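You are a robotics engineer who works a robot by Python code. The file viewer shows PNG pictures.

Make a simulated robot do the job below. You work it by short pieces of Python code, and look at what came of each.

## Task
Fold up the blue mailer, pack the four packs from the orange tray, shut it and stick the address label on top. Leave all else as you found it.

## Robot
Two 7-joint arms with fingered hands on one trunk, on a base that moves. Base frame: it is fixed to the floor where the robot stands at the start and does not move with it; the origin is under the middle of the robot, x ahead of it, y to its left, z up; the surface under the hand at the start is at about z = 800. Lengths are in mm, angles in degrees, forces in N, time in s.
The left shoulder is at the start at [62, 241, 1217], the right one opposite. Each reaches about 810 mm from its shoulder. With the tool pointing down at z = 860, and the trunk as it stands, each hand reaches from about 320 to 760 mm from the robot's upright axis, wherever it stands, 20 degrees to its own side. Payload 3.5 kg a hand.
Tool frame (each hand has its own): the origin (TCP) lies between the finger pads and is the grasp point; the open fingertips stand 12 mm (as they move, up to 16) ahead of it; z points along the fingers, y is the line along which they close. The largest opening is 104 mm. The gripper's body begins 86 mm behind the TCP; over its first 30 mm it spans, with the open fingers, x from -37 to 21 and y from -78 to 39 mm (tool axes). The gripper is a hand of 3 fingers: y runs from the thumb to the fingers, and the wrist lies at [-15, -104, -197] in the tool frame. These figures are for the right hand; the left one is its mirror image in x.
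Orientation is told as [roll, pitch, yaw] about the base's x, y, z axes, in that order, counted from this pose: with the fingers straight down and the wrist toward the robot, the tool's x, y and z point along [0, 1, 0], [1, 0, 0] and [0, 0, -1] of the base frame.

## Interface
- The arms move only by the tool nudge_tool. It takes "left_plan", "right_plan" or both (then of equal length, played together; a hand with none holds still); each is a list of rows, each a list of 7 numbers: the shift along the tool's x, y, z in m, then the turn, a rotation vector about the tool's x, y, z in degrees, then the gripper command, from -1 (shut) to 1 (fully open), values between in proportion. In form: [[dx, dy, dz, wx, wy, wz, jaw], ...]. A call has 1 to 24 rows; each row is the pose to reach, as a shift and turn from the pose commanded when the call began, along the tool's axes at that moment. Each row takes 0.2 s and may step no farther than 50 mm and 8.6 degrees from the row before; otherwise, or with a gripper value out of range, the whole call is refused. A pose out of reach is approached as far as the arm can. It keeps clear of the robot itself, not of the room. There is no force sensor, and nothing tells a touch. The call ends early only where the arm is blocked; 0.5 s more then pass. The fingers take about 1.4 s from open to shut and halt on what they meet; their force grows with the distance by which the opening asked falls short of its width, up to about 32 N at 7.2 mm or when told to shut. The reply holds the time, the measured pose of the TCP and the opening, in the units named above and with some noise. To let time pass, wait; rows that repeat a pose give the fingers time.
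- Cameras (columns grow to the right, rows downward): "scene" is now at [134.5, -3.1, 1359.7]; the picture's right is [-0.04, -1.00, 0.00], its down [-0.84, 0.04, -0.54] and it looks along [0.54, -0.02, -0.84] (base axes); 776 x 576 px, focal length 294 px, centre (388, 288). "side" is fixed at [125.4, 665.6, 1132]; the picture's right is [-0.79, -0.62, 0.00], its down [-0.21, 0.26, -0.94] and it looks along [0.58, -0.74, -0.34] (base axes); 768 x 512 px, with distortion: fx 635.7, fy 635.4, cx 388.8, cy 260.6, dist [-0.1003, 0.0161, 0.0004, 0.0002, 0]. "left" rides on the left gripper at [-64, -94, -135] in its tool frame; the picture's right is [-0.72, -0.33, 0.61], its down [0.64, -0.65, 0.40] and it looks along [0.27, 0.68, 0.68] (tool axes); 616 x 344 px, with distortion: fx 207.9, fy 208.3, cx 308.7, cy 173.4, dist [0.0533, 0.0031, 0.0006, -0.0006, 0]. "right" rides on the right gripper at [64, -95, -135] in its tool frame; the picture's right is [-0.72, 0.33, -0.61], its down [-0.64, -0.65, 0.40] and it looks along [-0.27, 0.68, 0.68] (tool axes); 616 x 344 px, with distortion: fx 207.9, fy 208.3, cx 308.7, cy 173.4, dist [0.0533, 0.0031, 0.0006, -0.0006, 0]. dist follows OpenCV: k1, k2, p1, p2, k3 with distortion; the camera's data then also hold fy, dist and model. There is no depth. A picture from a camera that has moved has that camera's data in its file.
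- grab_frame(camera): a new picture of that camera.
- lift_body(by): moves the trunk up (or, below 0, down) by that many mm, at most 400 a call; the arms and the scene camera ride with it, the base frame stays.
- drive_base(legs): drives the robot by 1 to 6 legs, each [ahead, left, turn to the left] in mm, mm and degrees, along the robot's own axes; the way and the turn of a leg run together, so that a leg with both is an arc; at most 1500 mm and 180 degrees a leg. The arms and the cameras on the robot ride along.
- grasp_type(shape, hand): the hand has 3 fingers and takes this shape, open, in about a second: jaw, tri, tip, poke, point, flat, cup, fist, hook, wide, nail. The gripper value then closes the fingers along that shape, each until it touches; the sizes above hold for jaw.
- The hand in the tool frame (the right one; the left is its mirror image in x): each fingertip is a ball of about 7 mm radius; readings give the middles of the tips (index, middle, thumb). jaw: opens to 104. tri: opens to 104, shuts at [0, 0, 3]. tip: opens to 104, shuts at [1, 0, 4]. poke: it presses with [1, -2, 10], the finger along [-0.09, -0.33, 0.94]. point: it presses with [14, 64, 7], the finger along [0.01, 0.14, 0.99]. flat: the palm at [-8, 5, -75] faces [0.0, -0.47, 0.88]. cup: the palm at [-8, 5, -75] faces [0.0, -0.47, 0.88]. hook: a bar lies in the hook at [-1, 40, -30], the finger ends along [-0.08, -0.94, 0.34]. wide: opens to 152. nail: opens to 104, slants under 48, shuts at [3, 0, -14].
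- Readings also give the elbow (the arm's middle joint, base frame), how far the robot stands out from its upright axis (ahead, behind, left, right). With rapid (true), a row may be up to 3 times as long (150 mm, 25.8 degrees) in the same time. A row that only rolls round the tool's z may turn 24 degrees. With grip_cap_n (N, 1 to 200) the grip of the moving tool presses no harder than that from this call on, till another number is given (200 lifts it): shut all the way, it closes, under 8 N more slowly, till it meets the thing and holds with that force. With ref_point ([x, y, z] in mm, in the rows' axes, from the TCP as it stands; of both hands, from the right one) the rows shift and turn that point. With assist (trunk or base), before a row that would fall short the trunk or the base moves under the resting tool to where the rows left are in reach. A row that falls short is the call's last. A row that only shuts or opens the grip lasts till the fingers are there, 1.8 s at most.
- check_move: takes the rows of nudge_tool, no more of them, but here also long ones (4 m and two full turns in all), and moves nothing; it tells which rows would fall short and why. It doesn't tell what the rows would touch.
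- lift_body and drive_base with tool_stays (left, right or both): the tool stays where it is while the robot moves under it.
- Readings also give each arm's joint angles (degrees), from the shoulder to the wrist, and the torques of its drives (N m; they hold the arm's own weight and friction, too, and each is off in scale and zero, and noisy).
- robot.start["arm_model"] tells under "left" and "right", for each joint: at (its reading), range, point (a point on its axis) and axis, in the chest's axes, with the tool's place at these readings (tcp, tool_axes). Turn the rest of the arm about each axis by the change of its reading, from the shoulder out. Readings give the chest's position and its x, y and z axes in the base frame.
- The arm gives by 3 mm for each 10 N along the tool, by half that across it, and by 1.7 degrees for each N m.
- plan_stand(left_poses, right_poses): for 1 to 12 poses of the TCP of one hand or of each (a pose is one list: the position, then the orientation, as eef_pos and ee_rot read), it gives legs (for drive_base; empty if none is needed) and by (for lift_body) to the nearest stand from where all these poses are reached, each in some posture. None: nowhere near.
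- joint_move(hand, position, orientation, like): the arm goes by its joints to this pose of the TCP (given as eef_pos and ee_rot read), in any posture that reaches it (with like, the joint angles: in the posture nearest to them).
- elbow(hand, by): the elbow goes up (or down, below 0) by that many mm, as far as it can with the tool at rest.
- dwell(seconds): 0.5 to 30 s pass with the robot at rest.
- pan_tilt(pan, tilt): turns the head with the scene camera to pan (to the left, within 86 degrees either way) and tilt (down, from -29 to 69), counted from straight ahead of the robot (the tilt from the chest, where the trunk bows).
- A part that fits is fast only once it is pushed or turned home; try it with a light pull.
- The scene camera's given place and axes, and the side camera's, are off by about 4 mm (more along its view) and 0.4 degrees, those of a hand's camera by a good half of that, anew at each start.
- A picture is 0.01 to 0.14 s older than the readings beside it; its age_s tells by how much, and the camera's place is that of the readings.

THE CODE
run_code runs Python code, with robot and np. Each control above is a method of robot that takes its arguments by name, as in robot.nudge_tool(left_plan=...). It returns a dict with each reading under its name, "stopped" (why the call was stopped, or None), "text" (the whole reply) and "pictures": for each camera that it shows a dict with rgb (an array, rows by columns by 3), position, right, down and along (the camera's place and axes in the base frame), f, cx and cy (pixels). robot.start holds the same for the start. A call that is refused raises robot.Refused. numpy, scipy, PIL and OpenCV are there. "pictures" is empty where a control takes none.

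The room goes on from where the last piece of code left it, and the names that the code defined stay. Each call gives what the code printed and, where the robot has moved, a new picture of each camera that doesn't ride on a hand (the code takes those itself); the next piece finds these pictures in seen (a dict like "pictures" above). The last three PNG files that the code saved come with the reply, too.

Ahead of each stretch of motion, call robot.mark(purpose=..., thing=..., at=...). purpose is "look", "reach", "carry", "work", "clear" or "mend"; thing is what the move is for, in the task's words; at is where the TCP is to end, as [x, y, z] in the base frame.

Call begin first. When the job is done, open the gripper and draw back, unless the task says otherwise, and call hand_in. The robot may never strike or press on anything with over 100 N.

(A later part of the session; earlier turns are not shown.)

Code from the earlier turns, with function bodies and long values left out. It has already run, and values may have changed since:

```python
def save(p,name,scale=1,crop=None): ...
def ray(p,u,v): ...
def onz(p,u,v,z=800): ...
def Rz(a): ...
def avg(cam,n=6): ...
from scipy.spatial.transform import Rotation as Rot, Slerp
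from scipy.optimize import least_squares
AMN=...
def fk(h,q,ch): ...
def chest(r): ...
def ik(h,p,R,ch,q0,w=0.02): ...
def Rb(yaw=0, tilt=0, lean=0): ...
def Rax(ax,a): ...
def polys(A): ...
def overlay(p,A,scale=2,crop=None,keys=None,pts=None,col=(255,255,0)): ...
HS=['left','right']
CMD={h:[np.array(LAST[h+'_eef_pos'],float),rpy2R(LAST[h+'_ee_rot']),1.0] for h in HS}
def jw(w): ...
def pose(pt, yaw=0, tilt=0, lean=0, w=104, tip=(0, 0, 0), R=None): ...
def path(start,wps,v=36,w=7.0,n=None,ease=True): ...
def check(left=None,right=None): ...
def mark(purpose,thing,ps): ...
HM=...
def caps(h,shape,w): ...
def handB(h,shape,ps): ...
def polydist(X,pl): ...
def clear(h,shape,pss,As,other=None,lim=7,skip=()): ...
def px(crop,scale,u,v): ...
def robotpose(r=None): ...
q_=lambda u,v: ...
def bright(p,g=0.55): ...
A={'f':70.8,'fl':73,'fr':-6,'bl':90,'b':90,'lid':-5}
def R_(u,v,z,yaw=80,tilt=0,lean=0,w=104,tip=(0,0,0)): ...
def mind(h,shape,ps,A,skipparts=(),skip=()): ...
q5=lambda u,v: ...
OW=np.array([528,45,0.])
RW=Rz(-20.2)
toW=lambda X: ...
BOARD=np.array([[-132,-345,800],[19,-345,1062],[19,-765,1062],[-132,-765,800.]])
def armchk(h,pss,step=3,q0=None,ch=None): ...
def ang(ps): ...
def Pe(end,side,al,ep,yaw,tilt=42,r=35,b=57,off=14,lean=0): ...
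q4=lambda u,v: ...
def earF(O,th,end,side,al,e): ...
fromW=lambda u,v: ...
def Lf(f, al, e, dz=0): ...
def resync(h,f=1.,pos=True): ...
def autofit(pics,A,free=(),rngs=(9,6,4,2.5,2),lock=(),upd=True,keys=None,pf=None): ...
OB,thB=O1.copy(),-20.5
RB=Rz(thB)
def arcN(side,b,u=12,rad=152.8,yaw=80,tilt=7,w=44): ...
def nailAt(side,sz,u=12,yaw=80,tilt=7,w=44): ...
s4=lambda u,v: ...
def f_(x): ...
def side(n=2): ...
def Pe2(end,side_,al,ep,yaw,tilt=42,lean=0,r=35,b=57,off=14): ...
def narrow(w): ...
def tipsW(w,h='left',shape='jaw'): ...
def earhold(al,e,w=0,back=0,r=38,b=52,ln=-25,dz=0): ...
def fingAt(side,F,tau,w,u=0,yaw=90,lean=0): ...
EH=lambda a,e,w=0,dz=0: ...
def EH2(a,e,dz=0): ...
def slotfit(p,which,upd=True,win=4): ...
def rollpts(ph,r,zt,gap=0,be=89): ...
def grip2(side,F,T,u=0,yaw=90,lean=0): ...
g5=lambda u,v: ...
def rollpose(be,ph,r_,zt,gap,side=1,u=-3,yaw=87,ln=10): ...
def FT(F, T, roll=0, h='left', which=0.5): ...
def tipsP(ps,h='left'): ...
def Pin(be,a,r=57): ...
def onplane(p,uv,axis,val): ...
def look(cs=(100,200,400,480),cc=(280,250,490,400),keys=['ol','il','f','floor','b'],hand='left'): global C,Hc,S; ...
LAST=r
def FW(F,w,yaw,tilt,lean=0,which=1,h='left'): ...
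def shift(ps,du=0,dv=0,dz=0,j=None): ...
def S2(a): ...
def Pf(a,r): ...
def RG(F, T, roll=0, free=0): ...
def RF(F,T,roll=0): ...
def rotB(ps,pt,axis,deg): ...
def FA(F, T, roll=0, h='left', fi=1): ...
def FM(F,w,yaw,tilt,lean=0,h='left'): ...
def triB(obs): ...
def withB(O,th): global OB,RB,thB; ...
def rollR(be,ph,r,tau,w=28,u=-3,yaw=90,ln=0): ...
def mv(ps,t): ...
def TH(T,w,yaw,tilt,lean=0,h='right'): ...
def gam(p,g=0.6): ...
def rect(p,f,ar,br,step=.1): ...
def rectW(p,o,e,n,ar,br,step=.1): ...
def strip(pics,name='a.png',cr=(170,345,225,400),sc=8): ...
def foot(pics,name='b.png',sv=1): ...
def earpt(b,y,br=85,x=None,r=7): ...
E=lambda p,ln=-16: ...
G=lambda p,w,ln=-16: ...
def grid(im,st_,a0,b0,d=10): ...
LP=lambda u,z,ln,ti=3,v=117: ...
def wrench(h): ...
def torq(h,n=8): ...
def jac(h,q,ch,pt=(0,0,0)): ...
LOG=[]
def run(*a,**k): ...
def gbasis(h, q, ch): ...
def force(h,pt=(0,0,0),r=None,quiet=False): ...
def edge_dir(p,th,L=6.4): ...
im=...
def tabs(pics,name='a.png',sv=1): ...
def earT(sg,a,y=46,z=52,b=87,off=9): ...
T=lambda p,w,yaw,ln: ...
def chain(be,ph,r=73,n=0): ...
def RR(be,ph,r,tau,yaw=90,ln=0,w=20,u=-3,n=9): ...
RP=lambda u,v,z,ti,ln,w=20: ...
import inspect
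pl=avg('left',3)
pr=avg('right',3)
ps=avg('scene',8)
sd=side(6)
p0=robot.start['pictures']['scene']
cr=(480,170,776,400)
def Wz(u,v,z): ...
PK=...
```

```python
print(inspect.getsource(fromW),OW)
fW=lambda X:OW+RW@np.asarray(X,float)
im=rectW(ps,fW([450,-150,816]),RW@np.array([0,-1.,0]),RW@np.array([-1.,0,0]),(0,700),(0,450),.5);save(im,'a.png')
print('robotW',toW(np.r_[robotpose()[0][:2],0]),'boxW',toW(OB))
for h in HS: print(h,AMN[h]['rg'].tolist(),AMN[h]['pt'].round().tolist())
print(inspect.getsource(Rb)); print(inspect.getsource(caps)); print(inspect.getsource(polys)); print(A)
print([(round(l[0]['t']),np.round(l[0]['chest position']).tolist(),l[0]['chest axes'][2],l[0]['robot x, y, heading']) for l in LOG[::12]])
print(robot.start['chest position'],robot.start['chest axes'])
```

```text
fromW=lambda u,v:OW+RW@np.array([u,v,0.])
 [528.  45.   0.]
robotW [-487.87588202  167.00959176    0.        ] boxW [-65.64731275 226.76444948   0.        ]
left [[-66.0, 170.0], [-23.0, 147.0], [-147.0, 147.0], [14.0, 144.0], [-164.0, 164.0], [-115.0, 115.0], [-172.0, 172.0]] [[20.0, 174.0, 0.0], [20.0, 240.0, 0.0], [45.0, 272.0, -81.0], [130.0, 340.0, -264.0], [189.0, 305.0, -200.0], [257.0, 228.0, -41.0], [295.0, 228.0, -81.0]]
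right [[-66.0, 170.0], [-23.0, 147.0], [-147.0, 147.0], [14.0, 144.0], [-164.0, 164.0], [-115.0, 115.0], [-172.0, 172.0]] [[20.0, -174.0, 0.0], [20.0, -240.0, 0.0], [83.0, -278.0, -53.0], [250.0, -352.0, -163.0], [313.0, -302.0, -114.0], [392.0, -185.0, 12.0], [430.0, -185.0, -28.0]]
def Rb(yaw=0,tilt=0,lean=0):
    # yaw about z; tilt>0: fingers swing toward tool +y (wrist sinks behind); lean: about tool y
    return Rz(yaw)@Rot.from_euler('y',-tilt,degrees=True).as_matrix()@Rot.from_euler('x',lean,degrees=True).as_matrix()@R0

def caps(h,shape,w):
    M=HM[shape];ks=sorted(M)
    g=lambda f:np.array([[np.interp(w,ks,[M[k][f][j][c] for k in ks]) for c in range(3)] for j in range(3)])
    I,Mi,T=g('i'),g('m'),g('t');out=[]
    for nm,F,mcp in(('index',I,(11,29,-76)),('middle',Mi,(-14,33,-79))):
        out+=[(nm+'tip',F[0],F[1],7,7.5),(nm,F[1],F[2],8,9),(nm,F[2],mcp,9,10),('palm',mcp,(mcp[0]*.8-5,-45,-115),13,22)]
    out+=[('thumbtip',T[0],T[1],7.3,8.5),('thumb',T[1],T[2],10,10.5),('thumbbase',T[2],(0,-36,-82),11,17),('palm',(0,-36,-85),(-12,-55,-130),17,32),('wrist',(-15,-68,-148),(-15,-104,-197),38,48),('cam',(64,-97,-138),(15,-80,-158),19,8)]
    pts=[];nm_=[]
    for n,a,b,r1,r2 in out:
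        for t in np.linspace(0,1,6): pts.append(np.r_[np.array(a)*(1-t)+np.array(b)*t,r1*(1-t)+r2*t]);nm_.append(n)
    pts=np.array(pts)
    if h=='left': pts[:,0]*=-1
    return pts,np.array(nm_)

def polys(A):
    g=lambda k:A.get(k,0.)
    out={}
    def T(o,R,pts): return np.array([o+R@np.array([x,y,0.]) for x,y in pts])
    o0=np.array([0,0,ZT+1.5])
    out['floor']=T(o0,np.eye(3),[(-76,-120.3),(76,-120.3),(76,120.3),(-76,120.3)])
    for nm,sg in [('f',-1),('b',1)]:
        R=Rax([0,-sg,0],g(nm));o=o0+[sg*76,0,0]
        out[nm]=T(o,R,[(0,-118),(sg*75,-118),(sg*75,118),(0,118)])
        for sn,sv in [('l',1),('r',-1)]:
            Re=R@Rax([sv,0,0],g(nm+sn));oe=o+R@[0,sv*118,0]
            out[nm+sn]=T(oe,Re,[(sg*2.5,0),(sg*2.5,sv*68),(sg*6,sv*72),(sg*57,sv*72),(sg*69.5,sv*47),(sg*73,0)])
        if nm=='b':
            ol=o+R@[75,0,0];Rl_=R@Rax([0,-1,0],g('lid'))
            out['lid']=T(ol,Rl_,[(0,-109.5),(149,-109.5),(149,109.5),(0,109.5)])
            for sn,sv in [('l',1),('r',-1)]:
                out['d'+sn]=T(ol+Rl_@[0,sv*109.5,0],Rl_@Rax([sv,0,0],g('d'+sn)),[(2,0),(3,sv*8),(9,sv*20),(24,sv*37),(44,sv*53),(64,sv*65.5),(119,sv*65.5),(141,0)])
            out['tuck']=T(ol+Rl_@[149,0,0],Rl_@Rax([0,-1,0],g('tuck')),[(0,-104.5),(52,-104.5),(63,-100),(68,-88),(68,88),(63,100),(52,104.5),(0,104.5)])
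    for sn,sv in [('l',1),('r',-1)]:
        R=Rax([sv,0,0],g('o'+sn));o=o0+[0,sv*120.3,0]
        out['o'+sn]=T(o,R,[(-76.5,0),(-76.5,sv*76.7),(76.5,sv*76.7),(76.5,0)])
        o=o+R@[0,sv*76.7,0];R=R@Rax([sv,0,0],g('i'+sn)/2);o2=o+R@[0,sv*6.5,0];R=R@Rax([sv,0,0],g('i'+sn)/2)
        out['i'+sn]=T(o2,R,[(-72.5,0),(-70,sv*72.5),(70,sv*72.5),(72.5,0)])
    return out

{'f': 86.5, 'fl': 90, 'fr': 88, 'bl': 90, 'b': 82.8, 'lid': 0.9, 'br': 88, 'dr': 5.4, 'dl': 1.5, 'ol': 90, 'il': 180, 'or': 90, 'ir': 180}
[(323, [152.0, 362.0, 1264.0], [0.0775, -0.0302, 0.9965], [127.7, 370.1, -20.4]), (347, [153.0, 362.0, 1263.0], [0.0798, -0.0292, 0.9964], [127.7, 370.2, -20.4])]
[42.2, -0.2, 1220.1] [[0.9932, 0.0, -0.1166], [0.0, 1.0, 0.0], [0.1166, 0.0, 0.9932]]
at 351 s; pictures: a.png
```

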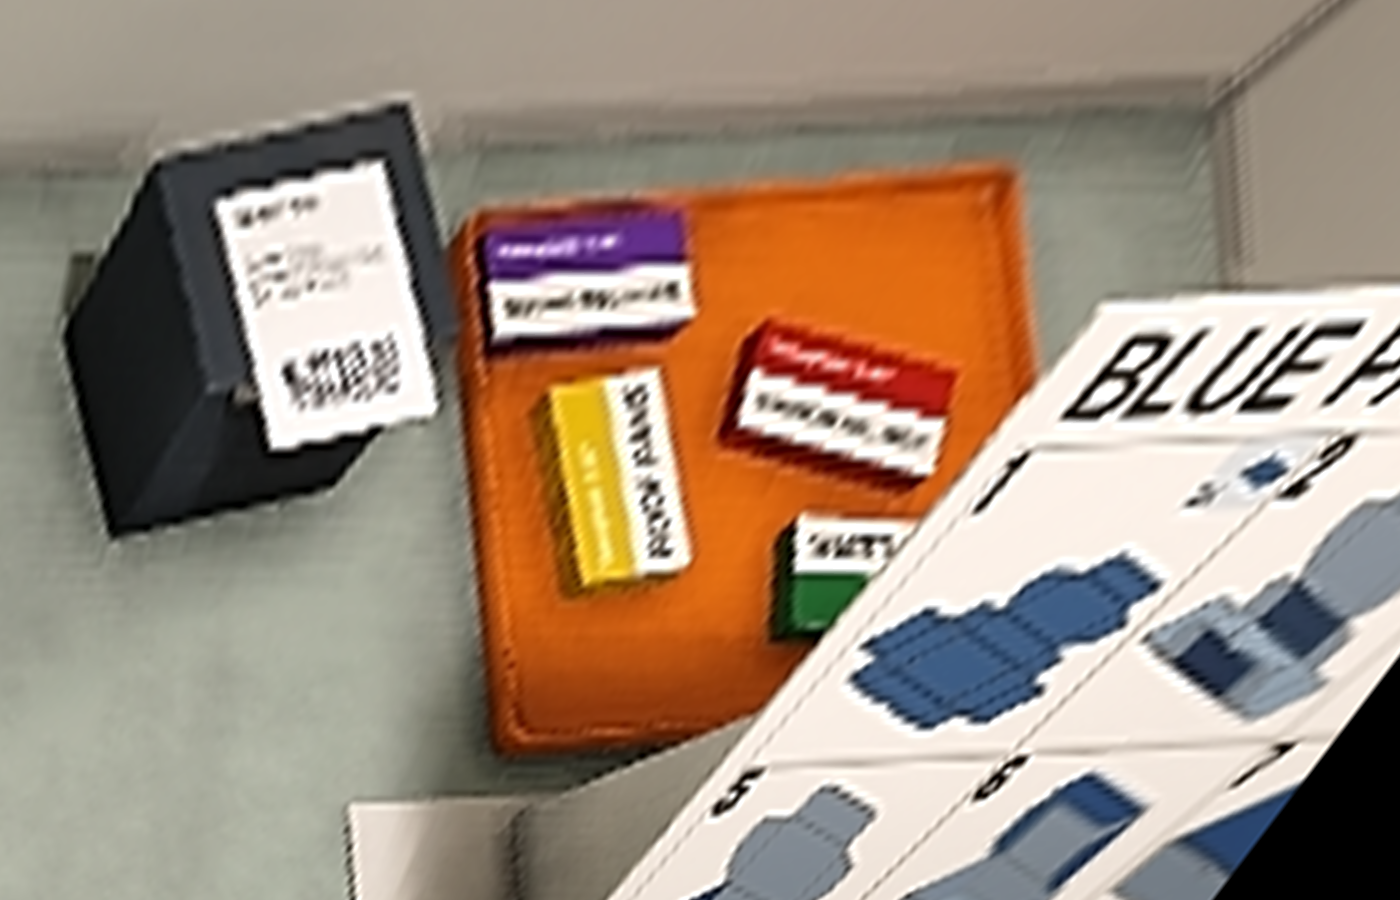

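```python
print(robot.start['stands out'])
save(gam(ps,.7),'a.png',4,(220,370,600,500))
save(gam(ps,.8),'b.png',3,(560,180,776,440))
print(ps['position'],toW(ps['position']))
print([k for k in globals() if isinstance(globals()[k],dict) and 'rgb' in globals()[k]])
```

```text
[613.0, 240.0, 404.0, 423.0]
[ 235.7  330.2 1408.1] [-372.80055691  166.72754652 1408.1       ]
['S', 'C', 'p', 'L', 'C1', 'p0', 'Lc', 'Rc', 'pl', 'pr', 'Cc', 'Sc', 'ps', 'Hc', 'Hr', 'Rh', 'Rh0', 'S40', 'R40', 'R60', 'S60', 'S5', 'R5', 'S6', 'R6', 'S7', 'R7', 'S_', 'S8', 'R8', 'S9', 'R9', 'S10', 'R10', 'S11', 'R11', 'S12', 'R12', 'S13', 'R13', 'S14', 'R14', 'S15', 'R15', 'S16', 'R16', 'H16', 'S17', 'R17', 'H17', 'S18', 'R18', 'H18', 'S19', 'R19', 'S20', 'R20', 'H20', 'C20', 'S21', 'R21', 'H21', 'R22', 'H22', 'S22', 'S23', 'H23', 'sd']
at 351 s; pictures: a.png, b.png
```

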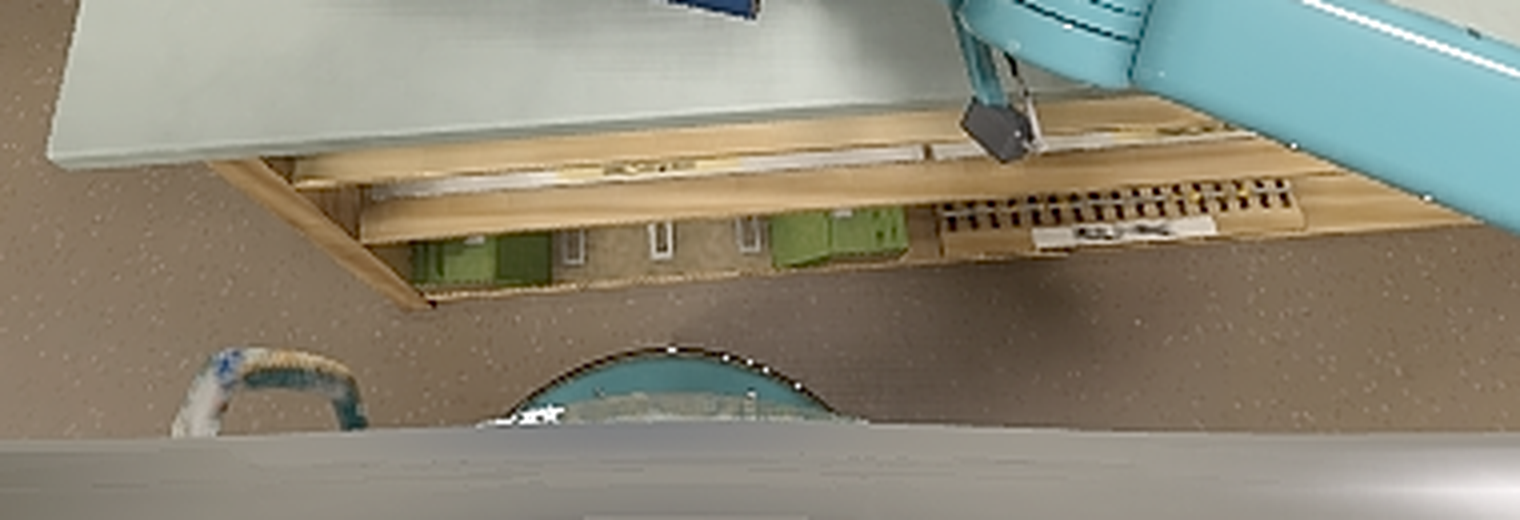

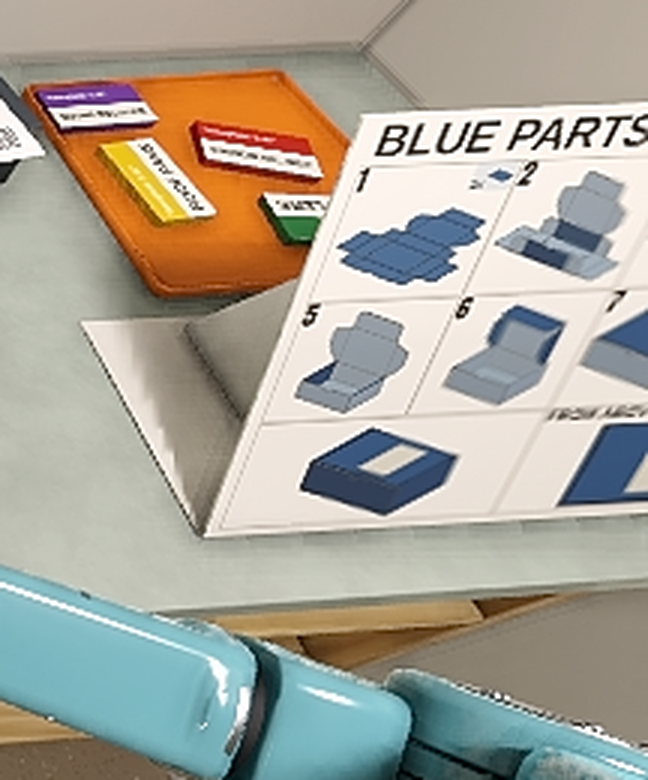

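```python
c2=(220,370,600,500)
for nm,(u,v),z in [('shelf foot',(430,305),0),('shelf bottom r',(1480,222),60),('shelf bottom l',(435,297),60),('base',(670,350),250),('base',(670,350),150),('table edge l',(50,158),801),('table edge r',(1150,85),801)]:
    print(nm,toW(onz(ps,*px(c2,4,u,v),z)).round())
c3=(560,180,776,440)
for nm,(u,v),z in [('edge',(190,600),801),('edge',(640,580),801),('bl',(205,535),801),('br',(645,512),801),('foot',(82,322),802),('gus',(185,325),803),('tl',(360,114),1062),('tr',(645,100),1062)]:
    print(nm,toW(onz(ps,*px(c3,3,u,v),z)).round())
print('start',[toW(onz(p0,*px((380,120,776,400),4,u,v),z)).round() for (u,v),z in [((510,1025),801),((515,695),802),((1090,447),1062),((1580,530),1062)]])
# triangulate board's left edge as a line from the two views
def plane(p,a,b):
    o,d1=ray(p,*a);o,d2=ray(p,*b);n=np.cross(d1,d2);return o,n/np.linalg.norm(n)
o1,n1=plane(p0,px((380,120,776,400),4,510,1025),px((380,120,776,400),4,745,485))
o,d=ray(ps,*px(c3,3,360,114));t=(o1-o)@n1/(d@n1);print('top-left',toW(o+t*d).round())
```

```text
shelf foot [-199.  428.    0.]
shelf bottom r [-131. -683.   60.]
shelf bottom l [-199.  413.   60.]
base [-265.  172.  250.]
base [-256.  172.  150.]
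table edge l [-234.  473.  801.]
table edge r [-200.  -74.  801.]
edge [-178. -320.  801.]
edge [-164. -641.  801.]
bl [-131. -352.  801.]
br [-114. -683.  801.]
foot [  58. -337.  802.]
gus [  54. -421.  803.]
tl [  20. -340. 1062.]
tr [  32. -513. 1062.]
start [array([-130., -347.,  801.]), array([  58., -332.,  802.]), array([  29., -441., 1062.]), array([  37., -588., 1062.])]
top-left [  21. -341. 1061.]
at 351 s; pictures: none, as the robot has not moved
```

```python
from scipy.spatial import ConvexHull
thW=-20.2
def hull(P): return ConvexHull(np.array(P,float)).equations
def hdist(X,E): return (X@E[:,:3].T+E[:,3]).max(1)   # lower bound of distance
PLATE=np.array([[-131,-347,801],[21,-340,1062],[47,-765,1062],[-108,-770,801.]])
GUS=np.array([[54,-421,801],[-120,-425,801],[-25,-420,975.]])
DISP=hull([[u,v,z] for u,v in [(196,-217),(219,-328),(324,-302),(301,-191)] for z in (801,880)])
def envd(X,r):
    out={'board':(polydist(X,PLATE)-r-3).min(),'gus':(polydist(X,GUS)-r-2).min(),'disp':(hdist(X,DISP)-r).min(),'wall':((382+.065*(-150-X[:,1])-X[:,0])-r).min(),'side':(X[:,1]+785-r).min()}
    return out
def chestAt(u,v,hd,z):
    bow=np.interp(z,[1100,1220,1264,1360],[12.4,6.7,4.6,0.2]);x=np.interp(z,[1100,1220,1264,1360],[90,42,24,0])
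    R=Rz(thW+hd);return fW([u,v,0])+R@[x,0,z],R@Rax([0,1,0],bow)
def armpts(h,q,ch):
    pts=fk(h,q,ch)[2];return np.r_[np.linspace(pts[1],pts[3],10),np.linspace(pts[3],pts[5],12)],np.r_[np.full(10,62.),np.linspace(62,52,12)]
def poseW(pt,yaw,tilt=0,lean=0,w=104): return [fW(pt),RW@Rb(yaw,tilt,lean),jw(w)]
def handW(h,ps,shape='jaw'):
    pts,nm=caps(h,shape,(ps[2]+1)*52);return toW(pts[:,:3]@ps[1].T+ps[0]),pts[:,3],nm
PC={'purple':((310,-446),4.),'yellow':((209,-459),-83.),'red':((248,-573),-15.),'green':((163,-596),0.)}
for k,(c,y) in PC.items():
    for ln in (0,-20,-30,-40,-50):
        ps_=poseW([*c,813],y,0,ln,75);X,r_,nm=handW('left',ps_)
        print(k,ln,'wrist',toW(ps_[0]+ps_[1]@[15,-104,-197]).round(),{a:round(b) for a,b in envd(X,r_).items()})
q=np.array(LAST['left_joint angles']);pts=fk('left',q,chest(LAST))[2];print(toW(pts).round(),toW(LAST['left_elbow']).round(),np.linalg.norm(pts[3]-pts[1]),np.linalg.norm(pts[5]-pts[3]))
```

```text
purple 0 wrist [ 205. -438. 1010.] {'board': 133, 'gus': 174, 'disp': 65, 'wall': 23, 'side': 249}
purple -20 wrist [ 201. -372.  993.] {'board': 138, 'gus': 167, 'disp': 29, 'wall': 23, 'side': 300}
purple -30 wrist [ 198. -342.  976.] {'board': 144, 'gus': 167, 'disp': 16, 'wall': 23, 'side': 327}
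purple -40 wrist [ 197. -315.  954.] {'board': 155, 'gus': 169, 'disp': -1, 'wall': 23, 'side': 327}
purple -50 wrist [ 195. -293.  928.] {'board': 171, 'gus': 170, 'disp': -21, 'wall': 23, 'side': 327}
yellow 0 wrist [ 211. -354. 1010.] {'board': 128, 'gus': 121, 'disp': 40, 'wall': 136, 'side': 260}
yellow -20 wrist [ 277. -346.  993.] {'board': 166, 'gus': 139, 'disp': 29, 'wall': 70, 'side': 262}
yellow -30 wrist [ 307. -342.  976.] {'board': 188, 'gus': 138, 'disp': 22, 'wall': 40, 'side': 262}
yellow -40 wrist [ 333. -339.  954.] {'board': 214, 'gus': 138, 'disp': 15, 'wall': 13, 'side': 263}
yellow -50 wrist [ 356. -336.  928.] {'board': 240, 'gus': 138, 'disp': 0, 'wall': -10, 'side': 263}
red 0 wrist [ 151. -532. 1010.] {'board': 77, 'gus': 156, 'disp': 133, 'wall': 93, 'side': 156}
red -20 wrist [ 169. -467.  993.] {'board': 103, 'gus': 138, 'disp': 75, 'wall': 89, 'side': 187}
red -30 wrist [ 176. -438.  976.] {'board': 120, 'gus': 133, 'disp': 49, 'wall': 87, 'side': 187}
red -40 wrist [ 183. -413.  954.] {'board': 139, 'gus': 130, 'disp': 26, 'wall': 86, 'side': 187}
red -50 wrist [ 189. -391.  928.] {'board': 155, 'gus': 127, 'disp': 6, 'wall': 85, 'side': 187}
green 0 wrist [  59. -581. 1010.] {'board': -5, 'gus': 134, 'disp': 160, 'wall': 179, 'side': 106}
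green -20 wrist [  59. -515.  993.] {'board': 7, 'gus': 75, 'disp': 129, 'wall': 179, 'side': 157}
green -30 wrist [  59. -485.  976.] {'board': 17, 'gus': 49, 'disp': 120, 'wall': 178, 'side': 175}
green -40 wrist [  59. -458.  954.] {'board': 29, 'gus': 26, 'disp': 112, 'wall': 178, 'side': 175}
green -50 wrist [  59. -435.  928.] {'board': 43, 'gus': 8, 'disp': 109, 'wall': 178, 'side': 176}
[[-444.  340. 1264.]
 [-444.  407. 1264.]
 [-417.  476. 1211.]
 [-332.  621. 1080.]
 [-256.  588. 1036.]
 [-116.  474.  979.]
 [ -97.  434.  946.]] [-328.  622. 1078.] 302.9820122362171 279.93511754690445
at 351 s; pictures: none, as the robot has not moved
```

```python
def swivels(h,ps_,ch,q0,angs=(0,20,40,60,80,100)):
    # elbow on its circle: angle from straight down, toward the outside
    S=fk(h,q0,ch)[2][1];Wr=ps_[0]+ps_[1]@[15 if h=='left' else -15,-104,-197];d=np.linalg.norm(Wr-S);e=(Wr-S)/d
    a=(303**2-280**2+d*d)/(2*d);rr=np.sqrt(max(303**2-a*a,0));dn=np.array([0,0,-1.]);dn-=e*(dn@e);dn/=np.linalg.norm(dn);sd_=np.cross(e,dn)*(1 if h=='left' else -1)
    out=[]
    for an in angs:
        E=S+a*e+rr*(np.cos(np.radians(an))*dn+np.sin(np.radians(an))*sd_)
        X=toW(np.r_[np.linspace(S,E,10),np.linspace(E,Wr,12)]);r_=np.r_[np.full(10,62.),np.linspace(62,50,12)]
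        f=(Wr-E)/280;q6=np.degrees(np.arccos(np.clip(f@ps_[1]@[0,.59,.807],-1,1)))
        out.append((round(min(envd(X,r_).values())),round(q6)))
    return round(d),out,toW(S).round()
G={'yellow':poseW([209,-459,813],-83,0,0,75),'purple':poseW([310,-440,813],4,0,-22,75),'red':poseW([250,-565,813],-15,0,-25,75),'green':poseW([165,-585,813],-20,0,-25,85),'greenw':poseW([163,-596,813],-90,0,0,85),'box':pose((0,45,15),90,0,-22,75),'box2':pose((0,-45,15),90,0,-22,75)}
for st in [(-425,-250,-60,1264),(-425,-300,-60,1264),(-425,-300,-75,1264),(-425,-200,-75,1264),(-425,-250,-75,1200),(-425,-300,-60,1200),(-425,-350,-50,1200)]:
    ch=chestAt(*st);print(st)
    for k,p_ in G.items(): print('  ',k,*swivels('left',p_,ch,q))
```

```text
(-425, -250, -60, 1264)
   yellow 513 [(15, 72), (45, 66), (65, 58), (80, 49), (80, 39), (80, 29)] [-195. -168. 1262.]
   purple 517 [(13, 46), (41, 45), (60, 44), (60, 41), (60, 37), (60, 32)] [-195. -168. 1262.]
   red 538 [(-38, 40), (-13, 38), (6, 35), (17, 31), (26, 27), (34, 21)] [-195. -168. 1262.]
   green 498 [(-52, 46), (-31, 45), (-14, 42), (-4, 38), (0, 34), (6, 29)] [-195. -168. 1262.]
   greenw 555 [(-61, 60), (-46, 56), (-29, 51), (-10, 45), (9, 38), (24, 32)] [-195. -168. 1262.]
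   box 448 [(221, 61), (258, 54), (274, 47), (275, 38), (275, 29), (275, 20)] [-195. -168. 1262.]
   box2 381 [(148, 64), (206, 56), (270, 48), (275, 40), (275, 32), (275, 28)] [-195. -168. 1262.]
(-425, -300, -60, 1264)
   yellow 497 [(-4, 77), (32, 70), (56, 61), (72, 51), (80, 41), (80, 30)] [-195. -218. 1262.]
   purple 500 [(-7, 48), (28, 47), (52, 44), (60, 41), (60, 36), (60, 31)] [-195. -218. 1262.]
   red 514 [(-47, 45), (-20, 42), (4, 38), (18, 33), (28, 28), (39, 22)] [-195. -218. 1262.]
   green 471 [(-54, 50), (-37, 47), (-17, 43), (-5, 39), (1, 34), (9, 30)] [-195. -218. 1262.]
   greenw 527 [(-61, 68), (-46, 62), (-23, 55), (-4, 47), (17, 38), (37, 29)] [-195. -218. 1262.]
   box 488 [(215, 58), (239, 52), (251, 45), (253, 36), (253, 27), (253, 17)] [-195. -218. 1262.]
   box2 417 [(148, 64), (200, 56), (248, 48), (253, 39), (253, 30), (253, 22)] [-195. -218. 1262.]
(-425, -300, -75, 1264)
   yellow 472 [(-33, 84), (11, 76), (42, 66), (62, 55), (77, 43), (80, 31)] [-181. -280. 1262.]
   purple 475 [(-35, 51), (7, 49), (38, 45), (57, 40), (60, 35), (60, 30)] [-181. -280. 1262.]
   red 480 [(-57, 51), (-29, 47), (-1, 42), (17, 35), (30, 29), (46, 23)] [-181. -280. 1262.]
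   green 434 [(-61, 54), (-49, 50), (-23, 45), (-7, 40), (1, 35), (14, 31)] [-181. -280. 1262.]
   greenw 488 [(-61, 76), (-46, 69), (-19, 60), (1, 49), (25, 38), (51, 27)] [-181. -280. 1262.]
   box 541 [(197, 52), (209, 47), (219, 41), (224, 34), (225, 27), (225, 19)] [-181. -280. 1262.]
   box2 466 [(144, 62), (187, 55), (217, 47), (225, 37), (225, 27), (225, 17)] [-181. -280. 1262.]
(-425, -200, -75, 1264)
   yellow 498 [(14, 74), (47, 68), (69, 59), (80, 49), (80, 39), (80, 28)] [-181. -180. 1262.]
   purple 502 [(12, 48), (43, 47), (60, 46), (60, 43), (60, 39), (60, 34)] [-181. -180. 1262.]
   red 523 [(-34, 43), (-7, 41), (15, 38), (27, 34), (37, 29), (46, 23)] [-181. -180. 1262.]
   green 483 [(-53, 48), (-27, 46), (-8, 44), (3, 40), (7, 36), (15, 32)] [-181. -180. 1262.]
   greenw 539 [(-60, 63), (-35, 59), (-15, 52), (4, 45), (23, 37), (39, 29)] [-181. -180. 1262.]
   box 457 [(215, 61), (245, 55), (259, 47), (260, 37), (260, 28), (260, 18)] [-181. -180. 1262.]
   box2 389 [(140, 65), (194, 57), (254, 48), (260, 39), (260, 31), (260, 25)] [-181. -180. 1262.]
(-425, -250, -75, 1200)
   yellow 440 [(-10, 92), (43, 84), (49, 73), (70, 60), (80, 47), (80, 33)] [-175. -255. 1197.]
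   purple 441 [(-12, 64), (39, 61), (44, 57), (60, 52), (60, 46), (60, 38)] [-175. -255. 1197.]
   red 450 [(-44, 62), (4, 58), (35, 53), (50, 46), (55, 39), (55, 31)] [-175. -255. 1197.]
   green 402 [(-61, 65), (-19, 62), (7, 57), (21, 51), (25, 45), (27, 39)] [-175. -255. 1197.]
   greenw 464 [(-61, 84), (-13, 76), (19, 67), (34, 56), (44, 44), (59, 31)] [-175. -255. 1197.]
   box 488 [(174, 67), (185, 61), (186, 53), (186, 44), (186, 34), (186, 23)] [-175. -255. 1197.]
   box2 410 [(134, 75), (173, 68), (186, 58), (186, 47), (186, 36), (186, 24)] [-175. -255. 1197.]
(-425, -300, -60, 1200)
   yellow 450 [(-3, 91), (46, 82), (51, 71), (72, 59), (80, 46), (80, 33)] [-182. -240. 1197.]
   purple 451 [(-5, 63), (41, 61), (43, 57), (60, 52), (60, 46), (60, 38)] [-182. -240. 1197.]
   red 462 [(-40, 61), (5, 57), (34, 52), (48, 46), (53, 38), (55, 30)] [-182. -240. 1197.]
   green 415 [(-58, 64), (-18, 61), (7, 56), (20, 51), (23, 44), (25, 38)] [-182. -240. 1197.]
   greenw 477 [(-59, 82), (-13, 75), (16, 66), (30, 55), (40, 44), (54, 32)] [-182. -240. 1197.]
   box 475 [(183, 68), (196, 62), (197, 54), (197, 45), (197, 34), (197, 23)] [-182. -240. 1197.]
   box2 397 [(137, 76), (181, 68), (197, 59), (197, 48), (197, 37), (197, 26)] [-182. -240. 1197.]
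(-425, -350, -50, 1200)
   yellow 460 [(-11, 91), (38, 82), (53, 72), (75, 60), (80, 47), (80, 35)] [-196. -249. 1197.]
   purple 461 [(-13, 62), (34, 60), (47, 56), (60, 50), (60, 44), (60, 36)] [-196. -249. 1197.]
   red 470 [(-49, 60), (-4, 56), (25, 51), (39, 44), (44, 37), (49, 29)] [-196. -249. 1197.]
   green 420 [(-60, 64), (-26, 61), (0, 56), (13, 49), (16, 43), (17, 36)] [-196. -249. 1197.]
   greenw 484 [(-61, 82), (-24, 75), (6, 66), (20, 56), (29, 44), (44, 33)] [-196. -249. 1197.]
   box 483 [(188, 67), (203, 61), (205, 53), (205, 44), (205, 34), (205, 23)] [-196. -249. 1197.]
   box2 405 [(142, 74), (188, 67), (205, 58), (205, 48), (205, 37), (205, 26)] [-196. -249. 1197.]
at 351 s; pictures: none, as the robot has not moved
```

```python
S30=ps
L=path(CMD['left'],[shift(CMD['left'],0,1,14.5)],n=3)
R=path(CMD['right'],[shift(CMD['right'],-.5,-.5,15)],n=3)
L+=[L[-1]];R+=[shift(R[-1],j=jw(28))]
mark('clear','blue mailer right wall',R);run(L,R)
S31=avg('scene',8);R31=avg('right',3)
strip([S30,S31],'a.png',(370,280,440,385),9)
force('left');force('right');print(LAST['right_fingertips'],LAST['right_grip_width'])
```

```text
["left joints allow a turn about the tool's z of: [210.0, -160.0]", "right joints allow a turn about the tool's z of: [50.0, -230.0]"]
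t 353.0
left tcp [  9.5 120.3  20.8] err [-0.   2.1  1. ] rot [0.  0.7 0.4] w 7.5 tips [[2.7, 109.1, 12.6], [19.6, 109.1, 24.3], [9.0, 126.4, 18.5]] q [32.0, 50.0, -58.0, 95.0, 93.0, -29.0, -103.0]
right tcp [  12.9 -116.2   19.7] err [1.4 2.3 0.7] rot [ 0.3  1.1 -0. ] w 30.2 tips [[10.4, -94.9, 13.6], [23.9, -95.2, 24.3], [15.1, -138.1, 15.7]] q [27.0, 36.0, -68.0, 111.0, 2.0, -40.0, -10.0]
left F on hand [ 5. -2.  1.] res [-1.1 -0.1  0.9  0.6 -0.4  0.1 -0.4]
right F on hand [1. 2. 4.] res [ 0.4 -0.1 -0.7  0.1 -0.1 -0.2 -0.2]
[[5.8, 21.0, 4.5], [-11.5, 20.8, 4.3], [0.6, -22.1, 3.3]] 30.2
at 353 s; pictures: scene, side, a.png
```

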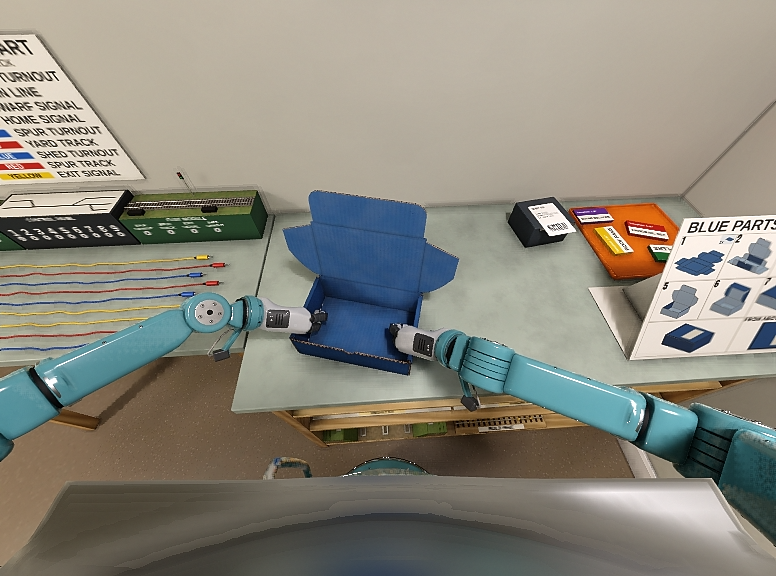

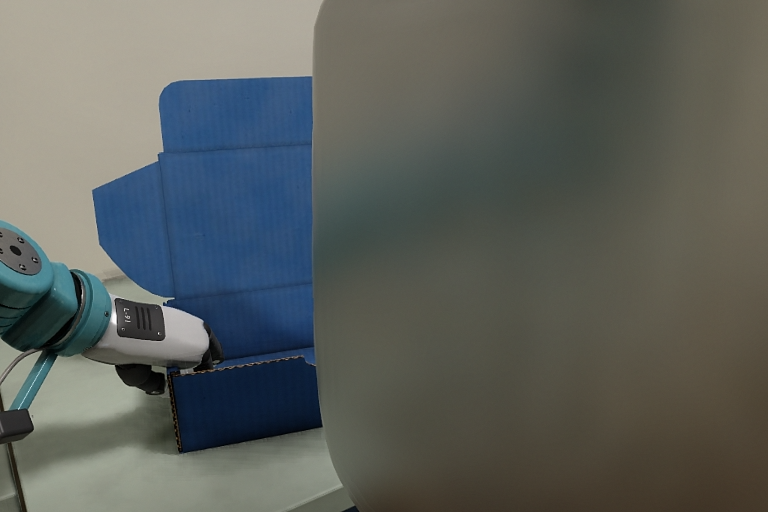

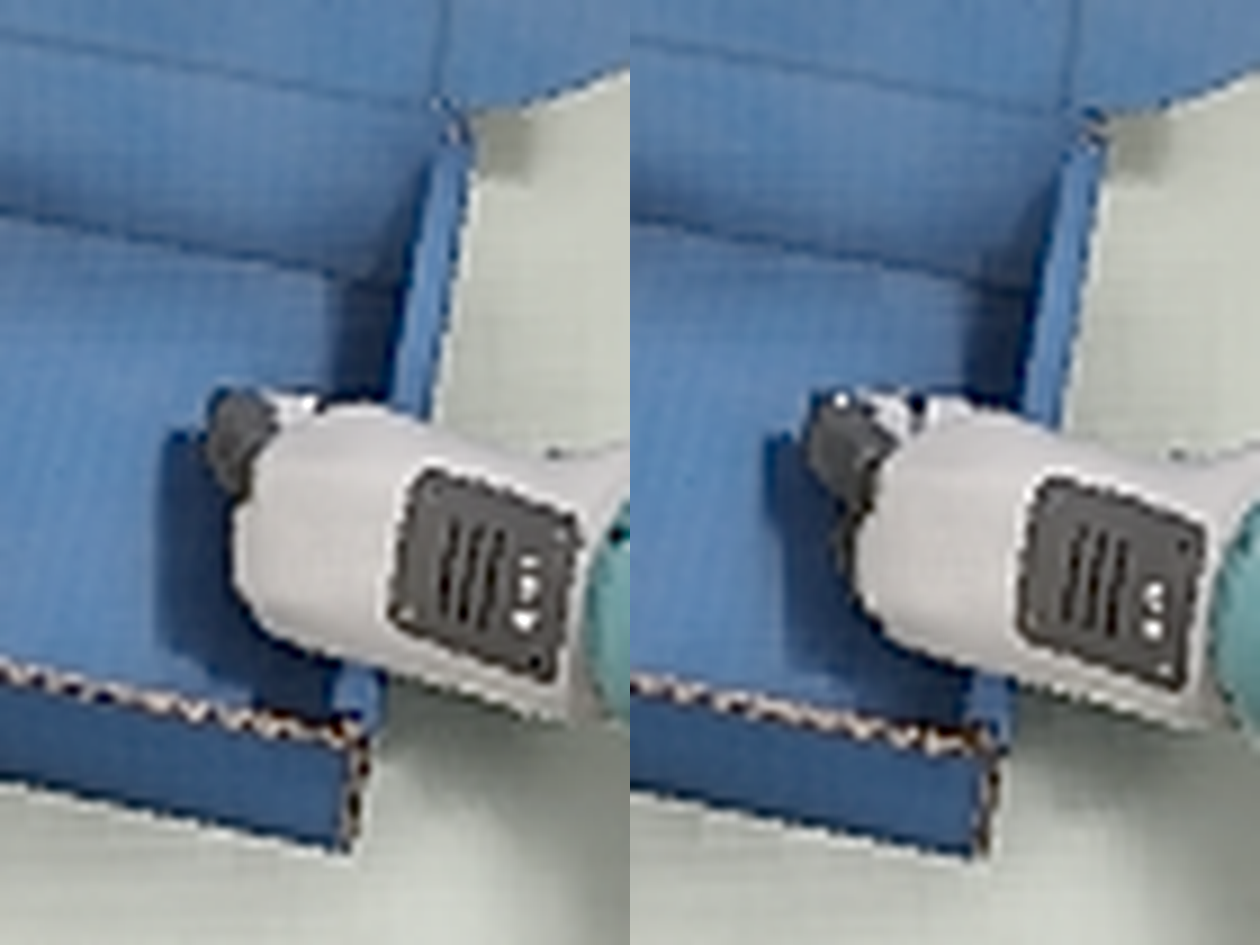

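```python
l0=shift(CMD['left'],0,0,1,j=jw(32));r0=shift(CMD['right'],0,-1.5,1,j=jw(32))
L=[shift(CMD['left'],j=jw(32))]+path(l0,[shift(l0,0,0,90)],v=30)
R=[CMD['right']]+path(r0,[shift(r0,0,0,90)],v=30)
clear('left','jaw',L,A,lim=2);clear('right','jaw',R,A,lim=2);check(L,R)
mark('clear','blue mailer',L);run(L,R)
Hl=avg('left',8);Hr=avg('right',8)
save(gam(Hl,.7),'l.png',2);save(gam(Hr,.7),'r.png',2)
tabs([Hl],'a.png',-1)
```

```text
0 fl:palm -5, ol:palm -10, il:palm -9
0 fr:palm -6, or:palm -10, ir:palm -11
1 ir:palm 1
left 5 ['every row is in reach']
right 5 ['every row is in reach']
["left joints allow a turn about the tool's z of: [210.0, -90.0]", "right joints allow a turn about the tool's z of: [80.0, -240.0]"]
t 355.6
left tcp [  8.2 117.7 109. ] err [-1.3 -0.5 -1.8] rot [ 0.1  0.  -0.1] w 33.0 tips [[6.7, 93.5, 102.9], [19.2, 94.6, 114.3], [10.3, 141.5, 105.5]] q [37.0, 58.0, -56.0, 110.0, 85.0, -34.0, -85.0]
right tcp [  13.7 -118.4  108.4] err [ 2.2  1.6 -1.6] rot [-0.   0.4 -0.2] w 33.3 tips [[10.2, -94.6, 103.2], [24.4, -94.7, 113.1], [16.2, -141.8, 105.4]] q [34.0, 39.0, -66.0, 126.0, 11.0, -54.0, -12.0]
z -4.9 [0.2, 0.2, 0.3, 0.3, 0.4, 0.5, 0.6, 0.6, 0.7, 0.8, 0.9, 0.9, 1.0, 1.1]
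at 356 s; pictures: scene, side, l.png, r.png, a.png
```

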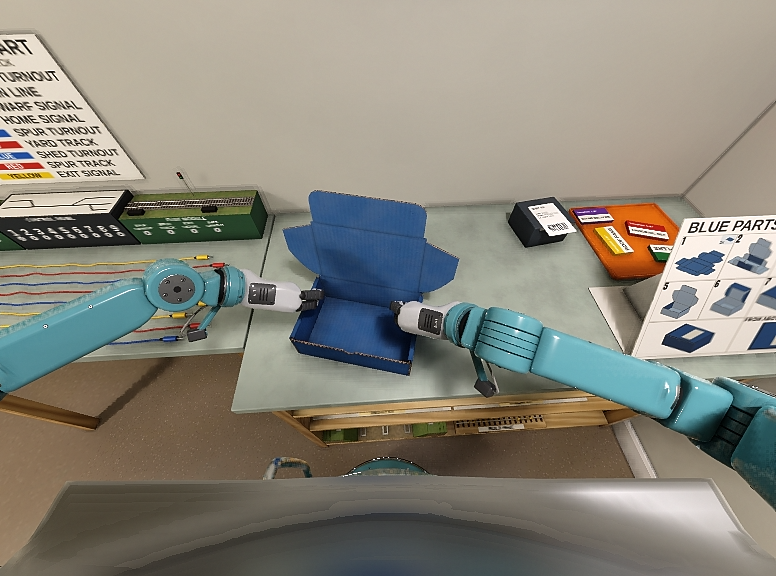

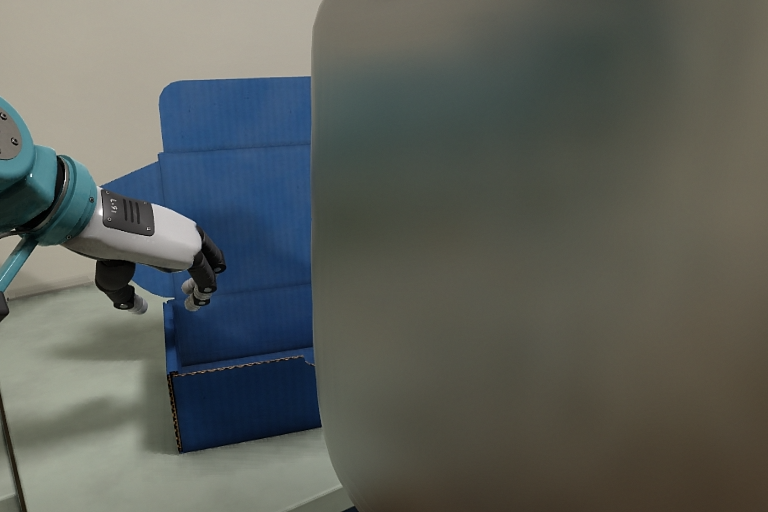

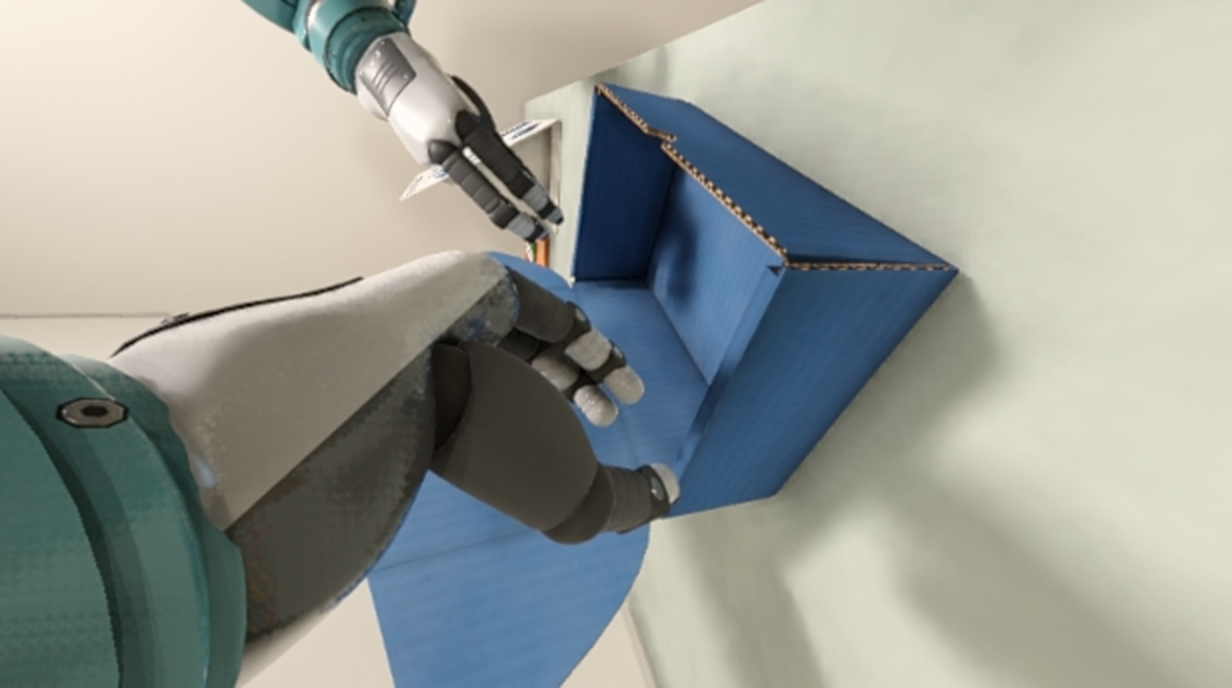

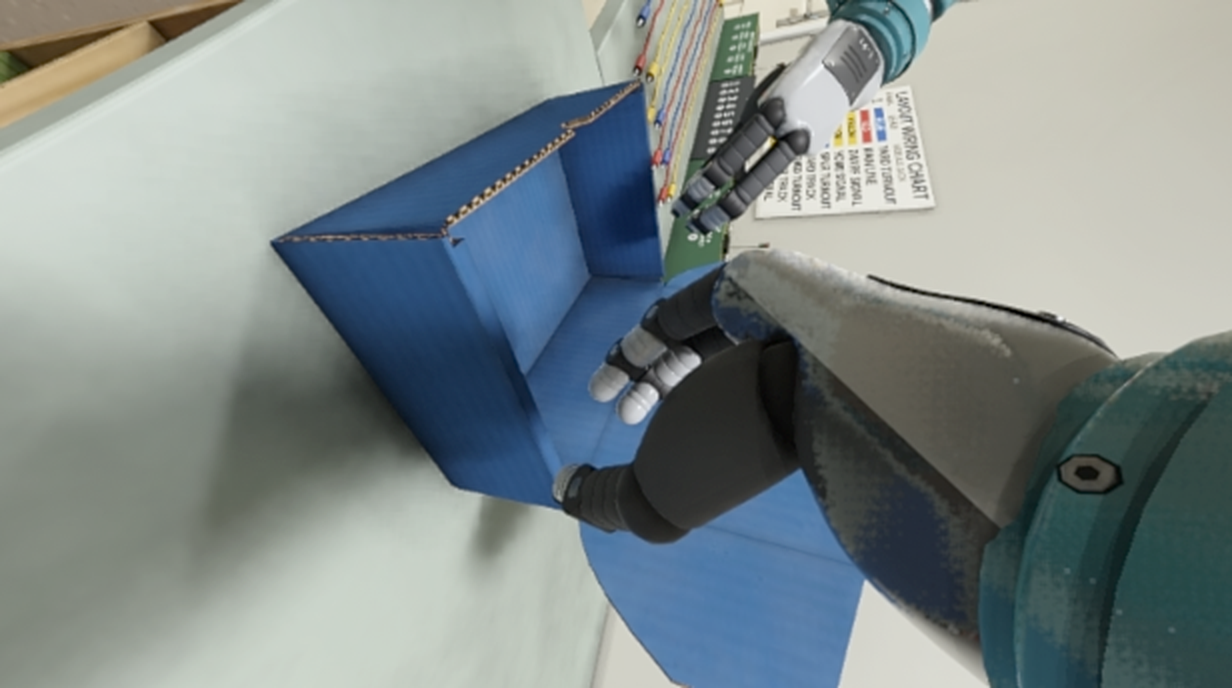

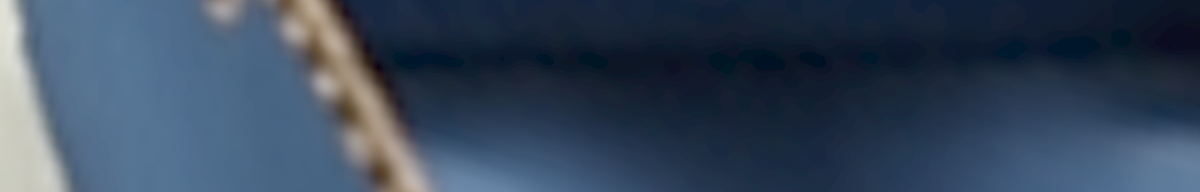

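```python
S32=avg('scene',6)
def boxW(A_=None): return {k:toW(pl@RB.T+OB) for k,pl in polys(A_ or A).items() if k in('f','b','lid','dl','dr','tuck','ol','or','il','ir')}
def ikS(h,ps_,ch,q0,sw=None):
    m=AMN[h];lo=m['rg'][:,0]+2;hi=m['rg'][:,1]-2
    def f(q):
        P_,R_,pts=fk(h,q,ch);e=[] if sw is None else [.5*(swv(h,pts)-sw)]
        return np.r_[P_-ps_[0],Rot.from_matrix(R_@ps_[1].T).as_rotvec()*300,.02*(q-q0),e]
    s=least_squares(f,np.clip(q0,lo+.01,hi-.01),bounds=(lo,hi),max_nfev=80);return s.x,np.linalg.norm(s.fun[:3])
def swv(h,pts):
    e=pts[5]-pts[1];e/=np.linalg.norm(e);dn=np.array([0,0,-1.]);dn-=e*(dn@e);dn/=np.linalg.norm(dn);sd_=np.cross(e,dn)*(1 if h=='left' else -1);x=pts[3]-pts[1]
    return np.degrees(np.arctan2(x@sd_,x@dn))
def simW(h,pss,ch,q0,step=2,pack=None,shape='jaw',sw=None):
    q=np.array(q0,float);BX=boxW()
    for i,ps_ in enumerate(pss):
        q,e=ikS(h,ps_,ch,q,sw)
        if i%step and i!=len(pss)-1: continue
        Xa,ra=armpts(h,q,ch);Xa=toW(Xa);Xh,rh,nm=handW(h,ps_,shape);pts=fk(h,q,ch)[2]
        if pack is not None: Xh=np.r_[Xh,toW(pack@ps_[1].T+ps_[0])];rh=np.r_[rh,np.zeros(len(pack))]
        da=envd(Xa,ra);dh=envd(Xh,rh)
        da['box']=min((polydist(Xa,p)-ra).min() for p in BX.values());dh['box']=min((polydist(Xh,p)-rh).min() for p in BX.values())
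        ka=min(da,key=da.get);kh=min(dh,key=dh.get)
        print(i,toW(ps_[0]).round().astype(int),q.round().astype(int),'e',round(e),'sw',round(swv(h,pts)),'d',round(np.linalg.norm(pts[5]-pts[1])),'arm',ka,round(da[ka]),'hand',kh,round(dh[kh]))
    return q
print('now swivel',swv('left',fk('left',np.array(LAST['left_joint angles']),chest(LAST))[2]))
ch=chestAt(-420,-300,-65,1220)
q0,e=ikS('left',G['green'],ch,np.array([90,70,-40,80,0,30,0.]),sw=80);print(q0.round(),e)
wps=[poseW([180,-560,890],-20,0,-25,55),poseW([170,-330,925],0,0,-25,55),poseW([20,-140,915],0,0,-25,55),poseW([-110,20,915],30,0,-25,55),pose((-5,-45,112),90,0,-25,55),pose((10,-45,15),90,0,-25,55)]
P_=path(G['green'],wps,v=45);q1=simW('left',P_,ch,q0,step=1)
```

```text
now swivel 78.54999438270438
[ 15.  61. -31. 101.  19. -48.  97.] 0.017030429613556986
0 [ 169 -581  836] [ 16  64 -30 104  22 -49  97] e 0 sw 82 d 403 arm board 17 hand board 42
1 [ 176 -569  876] [ 14  72 -28 109  28 -50  98] e 0 sw 87 d 383 arm board 25 hand board 33
2 [ 182 -553  894] [ 11  78 -26 113  30 -49 103] e 0 sw 93 d 370 arm board 32 hand board 36
3 [ 187 -524  904] [  7  89 -28 117  27 -46 117] e 0 sw 106 d 353 arm board 32 hand board 36
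4 [ 189 -485  912] [ 10 100 -40 122  20 -42 134] e 0 sw 120 d 333 arm board 31 hand board 35
5 [ 188 -441  918] [ 15 109 -52 127  11 -40 149] e 0 sw 131 d 313 arm board 28 hand board 33
6 [ 185 -395  922] [ 21 115 -65 131   2 -39 160] e 0 sw 139 d 294 arm board 35 hand board 40
7 [ 177 -352  925] [ 25 119 -76 134  -7 -39 168] e 0 sw 146 d 279 arm board 53 hand disp 30
8 [ 164 -316  925] [ 34 123 -89 137 -13 -39 170] e 0 sw 148 d 267 arm board 76 hand disp 30
9 [ 146 -283  924] [  43  127 -102  139  -21  -37  170] e 0 sw 149 d 258 arm board 102 hand disp 29
10 [ 122 -253  922] [  51  132 -114  141  -30  -35  170] e 0 sw 151 d 250 arm board 131 hand disp 32
11 [  96 -223  919] [  57  139 -124  142  -39  -32  170] e 0 sw 152 d 246 arm box 136 hand disp 41
12 [  68 -194  917] [  61  145 -133  142  -47  -30  170] e 5 sw 154 d 244 arm box 116 hand disp 55
13 [  41 -164  915] [  62  145 -140  142  -53  -34  170] e 22 sw 160 d 244 arm box 107 hand disp 85
14 [  15 -134  915] [  61  145 -145  142  -56  -37  170] e 35 sw 167 d 244 arm box 104 hand box 76
15 [ -12 -102  915] [  58  145 -145  142  -50  -37  170] e 53 sw 169 d 244 arm box 104 hand box 67
16 [-42 -70 915] [  55  145 -145  142  -45  -38  170] e 73 sw 172 d 244 arm box 104 hand box 41
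17 [-71 -38 915] [  52  145 -145  142  -38  -38  170] e 91 sw 175 d 244 arm box 106 hand box 24
18 [-94  -8 915] [  50  145 -145  142  -32  -39  170] e 106 sw 177 d 244 arm box 107 hand box 25
19 [-109   18  915] [  49  145 -145  142  -25  -41  170] e 115 sw 178 d 244 arm box 108 hand box 45
20 [-116   42  915] [  48  145 -145  142  -19  -43  170] e 120 sw 178 d 244 arm box 109 hand box 39
21 [-117   69  915] [  49  145 -145  139  -12  -43  170] e 121 sw 177 d 257 arm box 98 hand box 23
22 [-115   96  915] [  50  145 -145  133   -5  -39  170] e 119 sw 177 d 284 arm box 76 hand box 22
23 [-110  122  914] [  51  145 -145  126    2  -32  170] e 114 sw 176 d 317 arm box 58 hand box 33
24 [-103  145  914] [  51  145 -145  118   10  -24  170] e 109 sw 176 d 348 arm box 33 hand box 25
25 [-95 164 913] [  50  145 -145  113   16  -20  170] e 104 sw 177 d 367 arm box 17 hand box 26
26 [-87 178 913] [  50  145 -145  111   23  -19  170] e 99 sw 177 d 377 arm box 10 hand box 33
27 [-80 184 912] [  50  145 -145  110   28  -20  170] e 91 sw 177 d 381 arm box 7 hand box 37
28 [-74 185 889] [  54  145 -145  110   27  -24  170] e 94 sw 174 d 380 arm box 3 hand box 27
29 [-68 183 840] [  61  145 -145  111   25  -32  170] e 107 sw 168 d 376 arm box 7 hand box 16
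30 [-65 181 815] [  64  145 -145  112   25  -35  170] e 117 sw 166 d 374 arm box 7 hand box 13
at 356 s; pictures: none, as the robot has not moved
```

```python
for k in sorted(HM['jaw']): print(k,HM['jaw'][k])
sd=side(6)
A0=dict(A)
res=autofit([S32],A,free=('b',),keys=('lid','tuck','dl','floor'),upd=False)
print(res,A)
```

```text
0 {'i': [(6, 7, 4), (7, 19, -6), (9, 32, -32)], 'm': [(-11, 7, 4), (-12, 22, -5), (-12, 42, -30)], 't': [(0, -8, 3), (0, -23, -14), (0, -33, -50)]}
62 {'i': [(6, 38, 3.4), (7, 44, -10), (9, 45, -36)], 'm': [(-11.5, 38, 3), (-12, 49, -10), (-12, 57, -37)], 't': [(0, -39, 2.7), (0, -46, -18), (0, -45, -52)]}
104 {'i': [(6, 58, 3), (7, 58, -12), (10, 52, -38)], 'm': [(-11.5, 58.5, 3.6), (-12, 65, -12), (-13, 63, -41)], 't': [(0, -59, 2), (0, -54, -19), (0, -45, -54)]}
auto [-0.5  1.8 -0.1] {'b': 83.2} n 118 med 0.16
[-0.52967878  1.84131369 -0.12363155 83.22471037] {'f': 86.5, 'fl': 90, 'fr': 88, 'bl': 90, 'b': 82.8, 'lid': 0.9, 'br': 88, 'dr': 5.4, 'dl': 1.5, 'ol': 90, 'il': 180, 'or': 90, 'ir': 180}
at 356 s; pictures: none, as the robot has not moved
```

```python
x=autofit([S32,sd,Hl,Hr],A,free=('b','lid','dl','dr','f'),keys=('lid','tuck','dl','dr','floor','ol','or','f'),upd=True)
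save(overlay(S32,A,4,(270,175,480,390)),'a.png');save(overlay(sd,A,2,(60,60,330,470)),'b.png')
save(np.vstack([overlay(Hl,A,2),overlay(Hr,A,2)]),'c.png')
```

```text
auto [ 0.2 -0.8  0.4] {'b': 99.1, 'lid': -21.9, 'dl': -16.6, 'dr': -10.6, 'f': 92.3} n 541 med 0.61
B [544.4 279.7   0. ] -31.99
at 356 s; pictures: a.png, b.png, c.png
```

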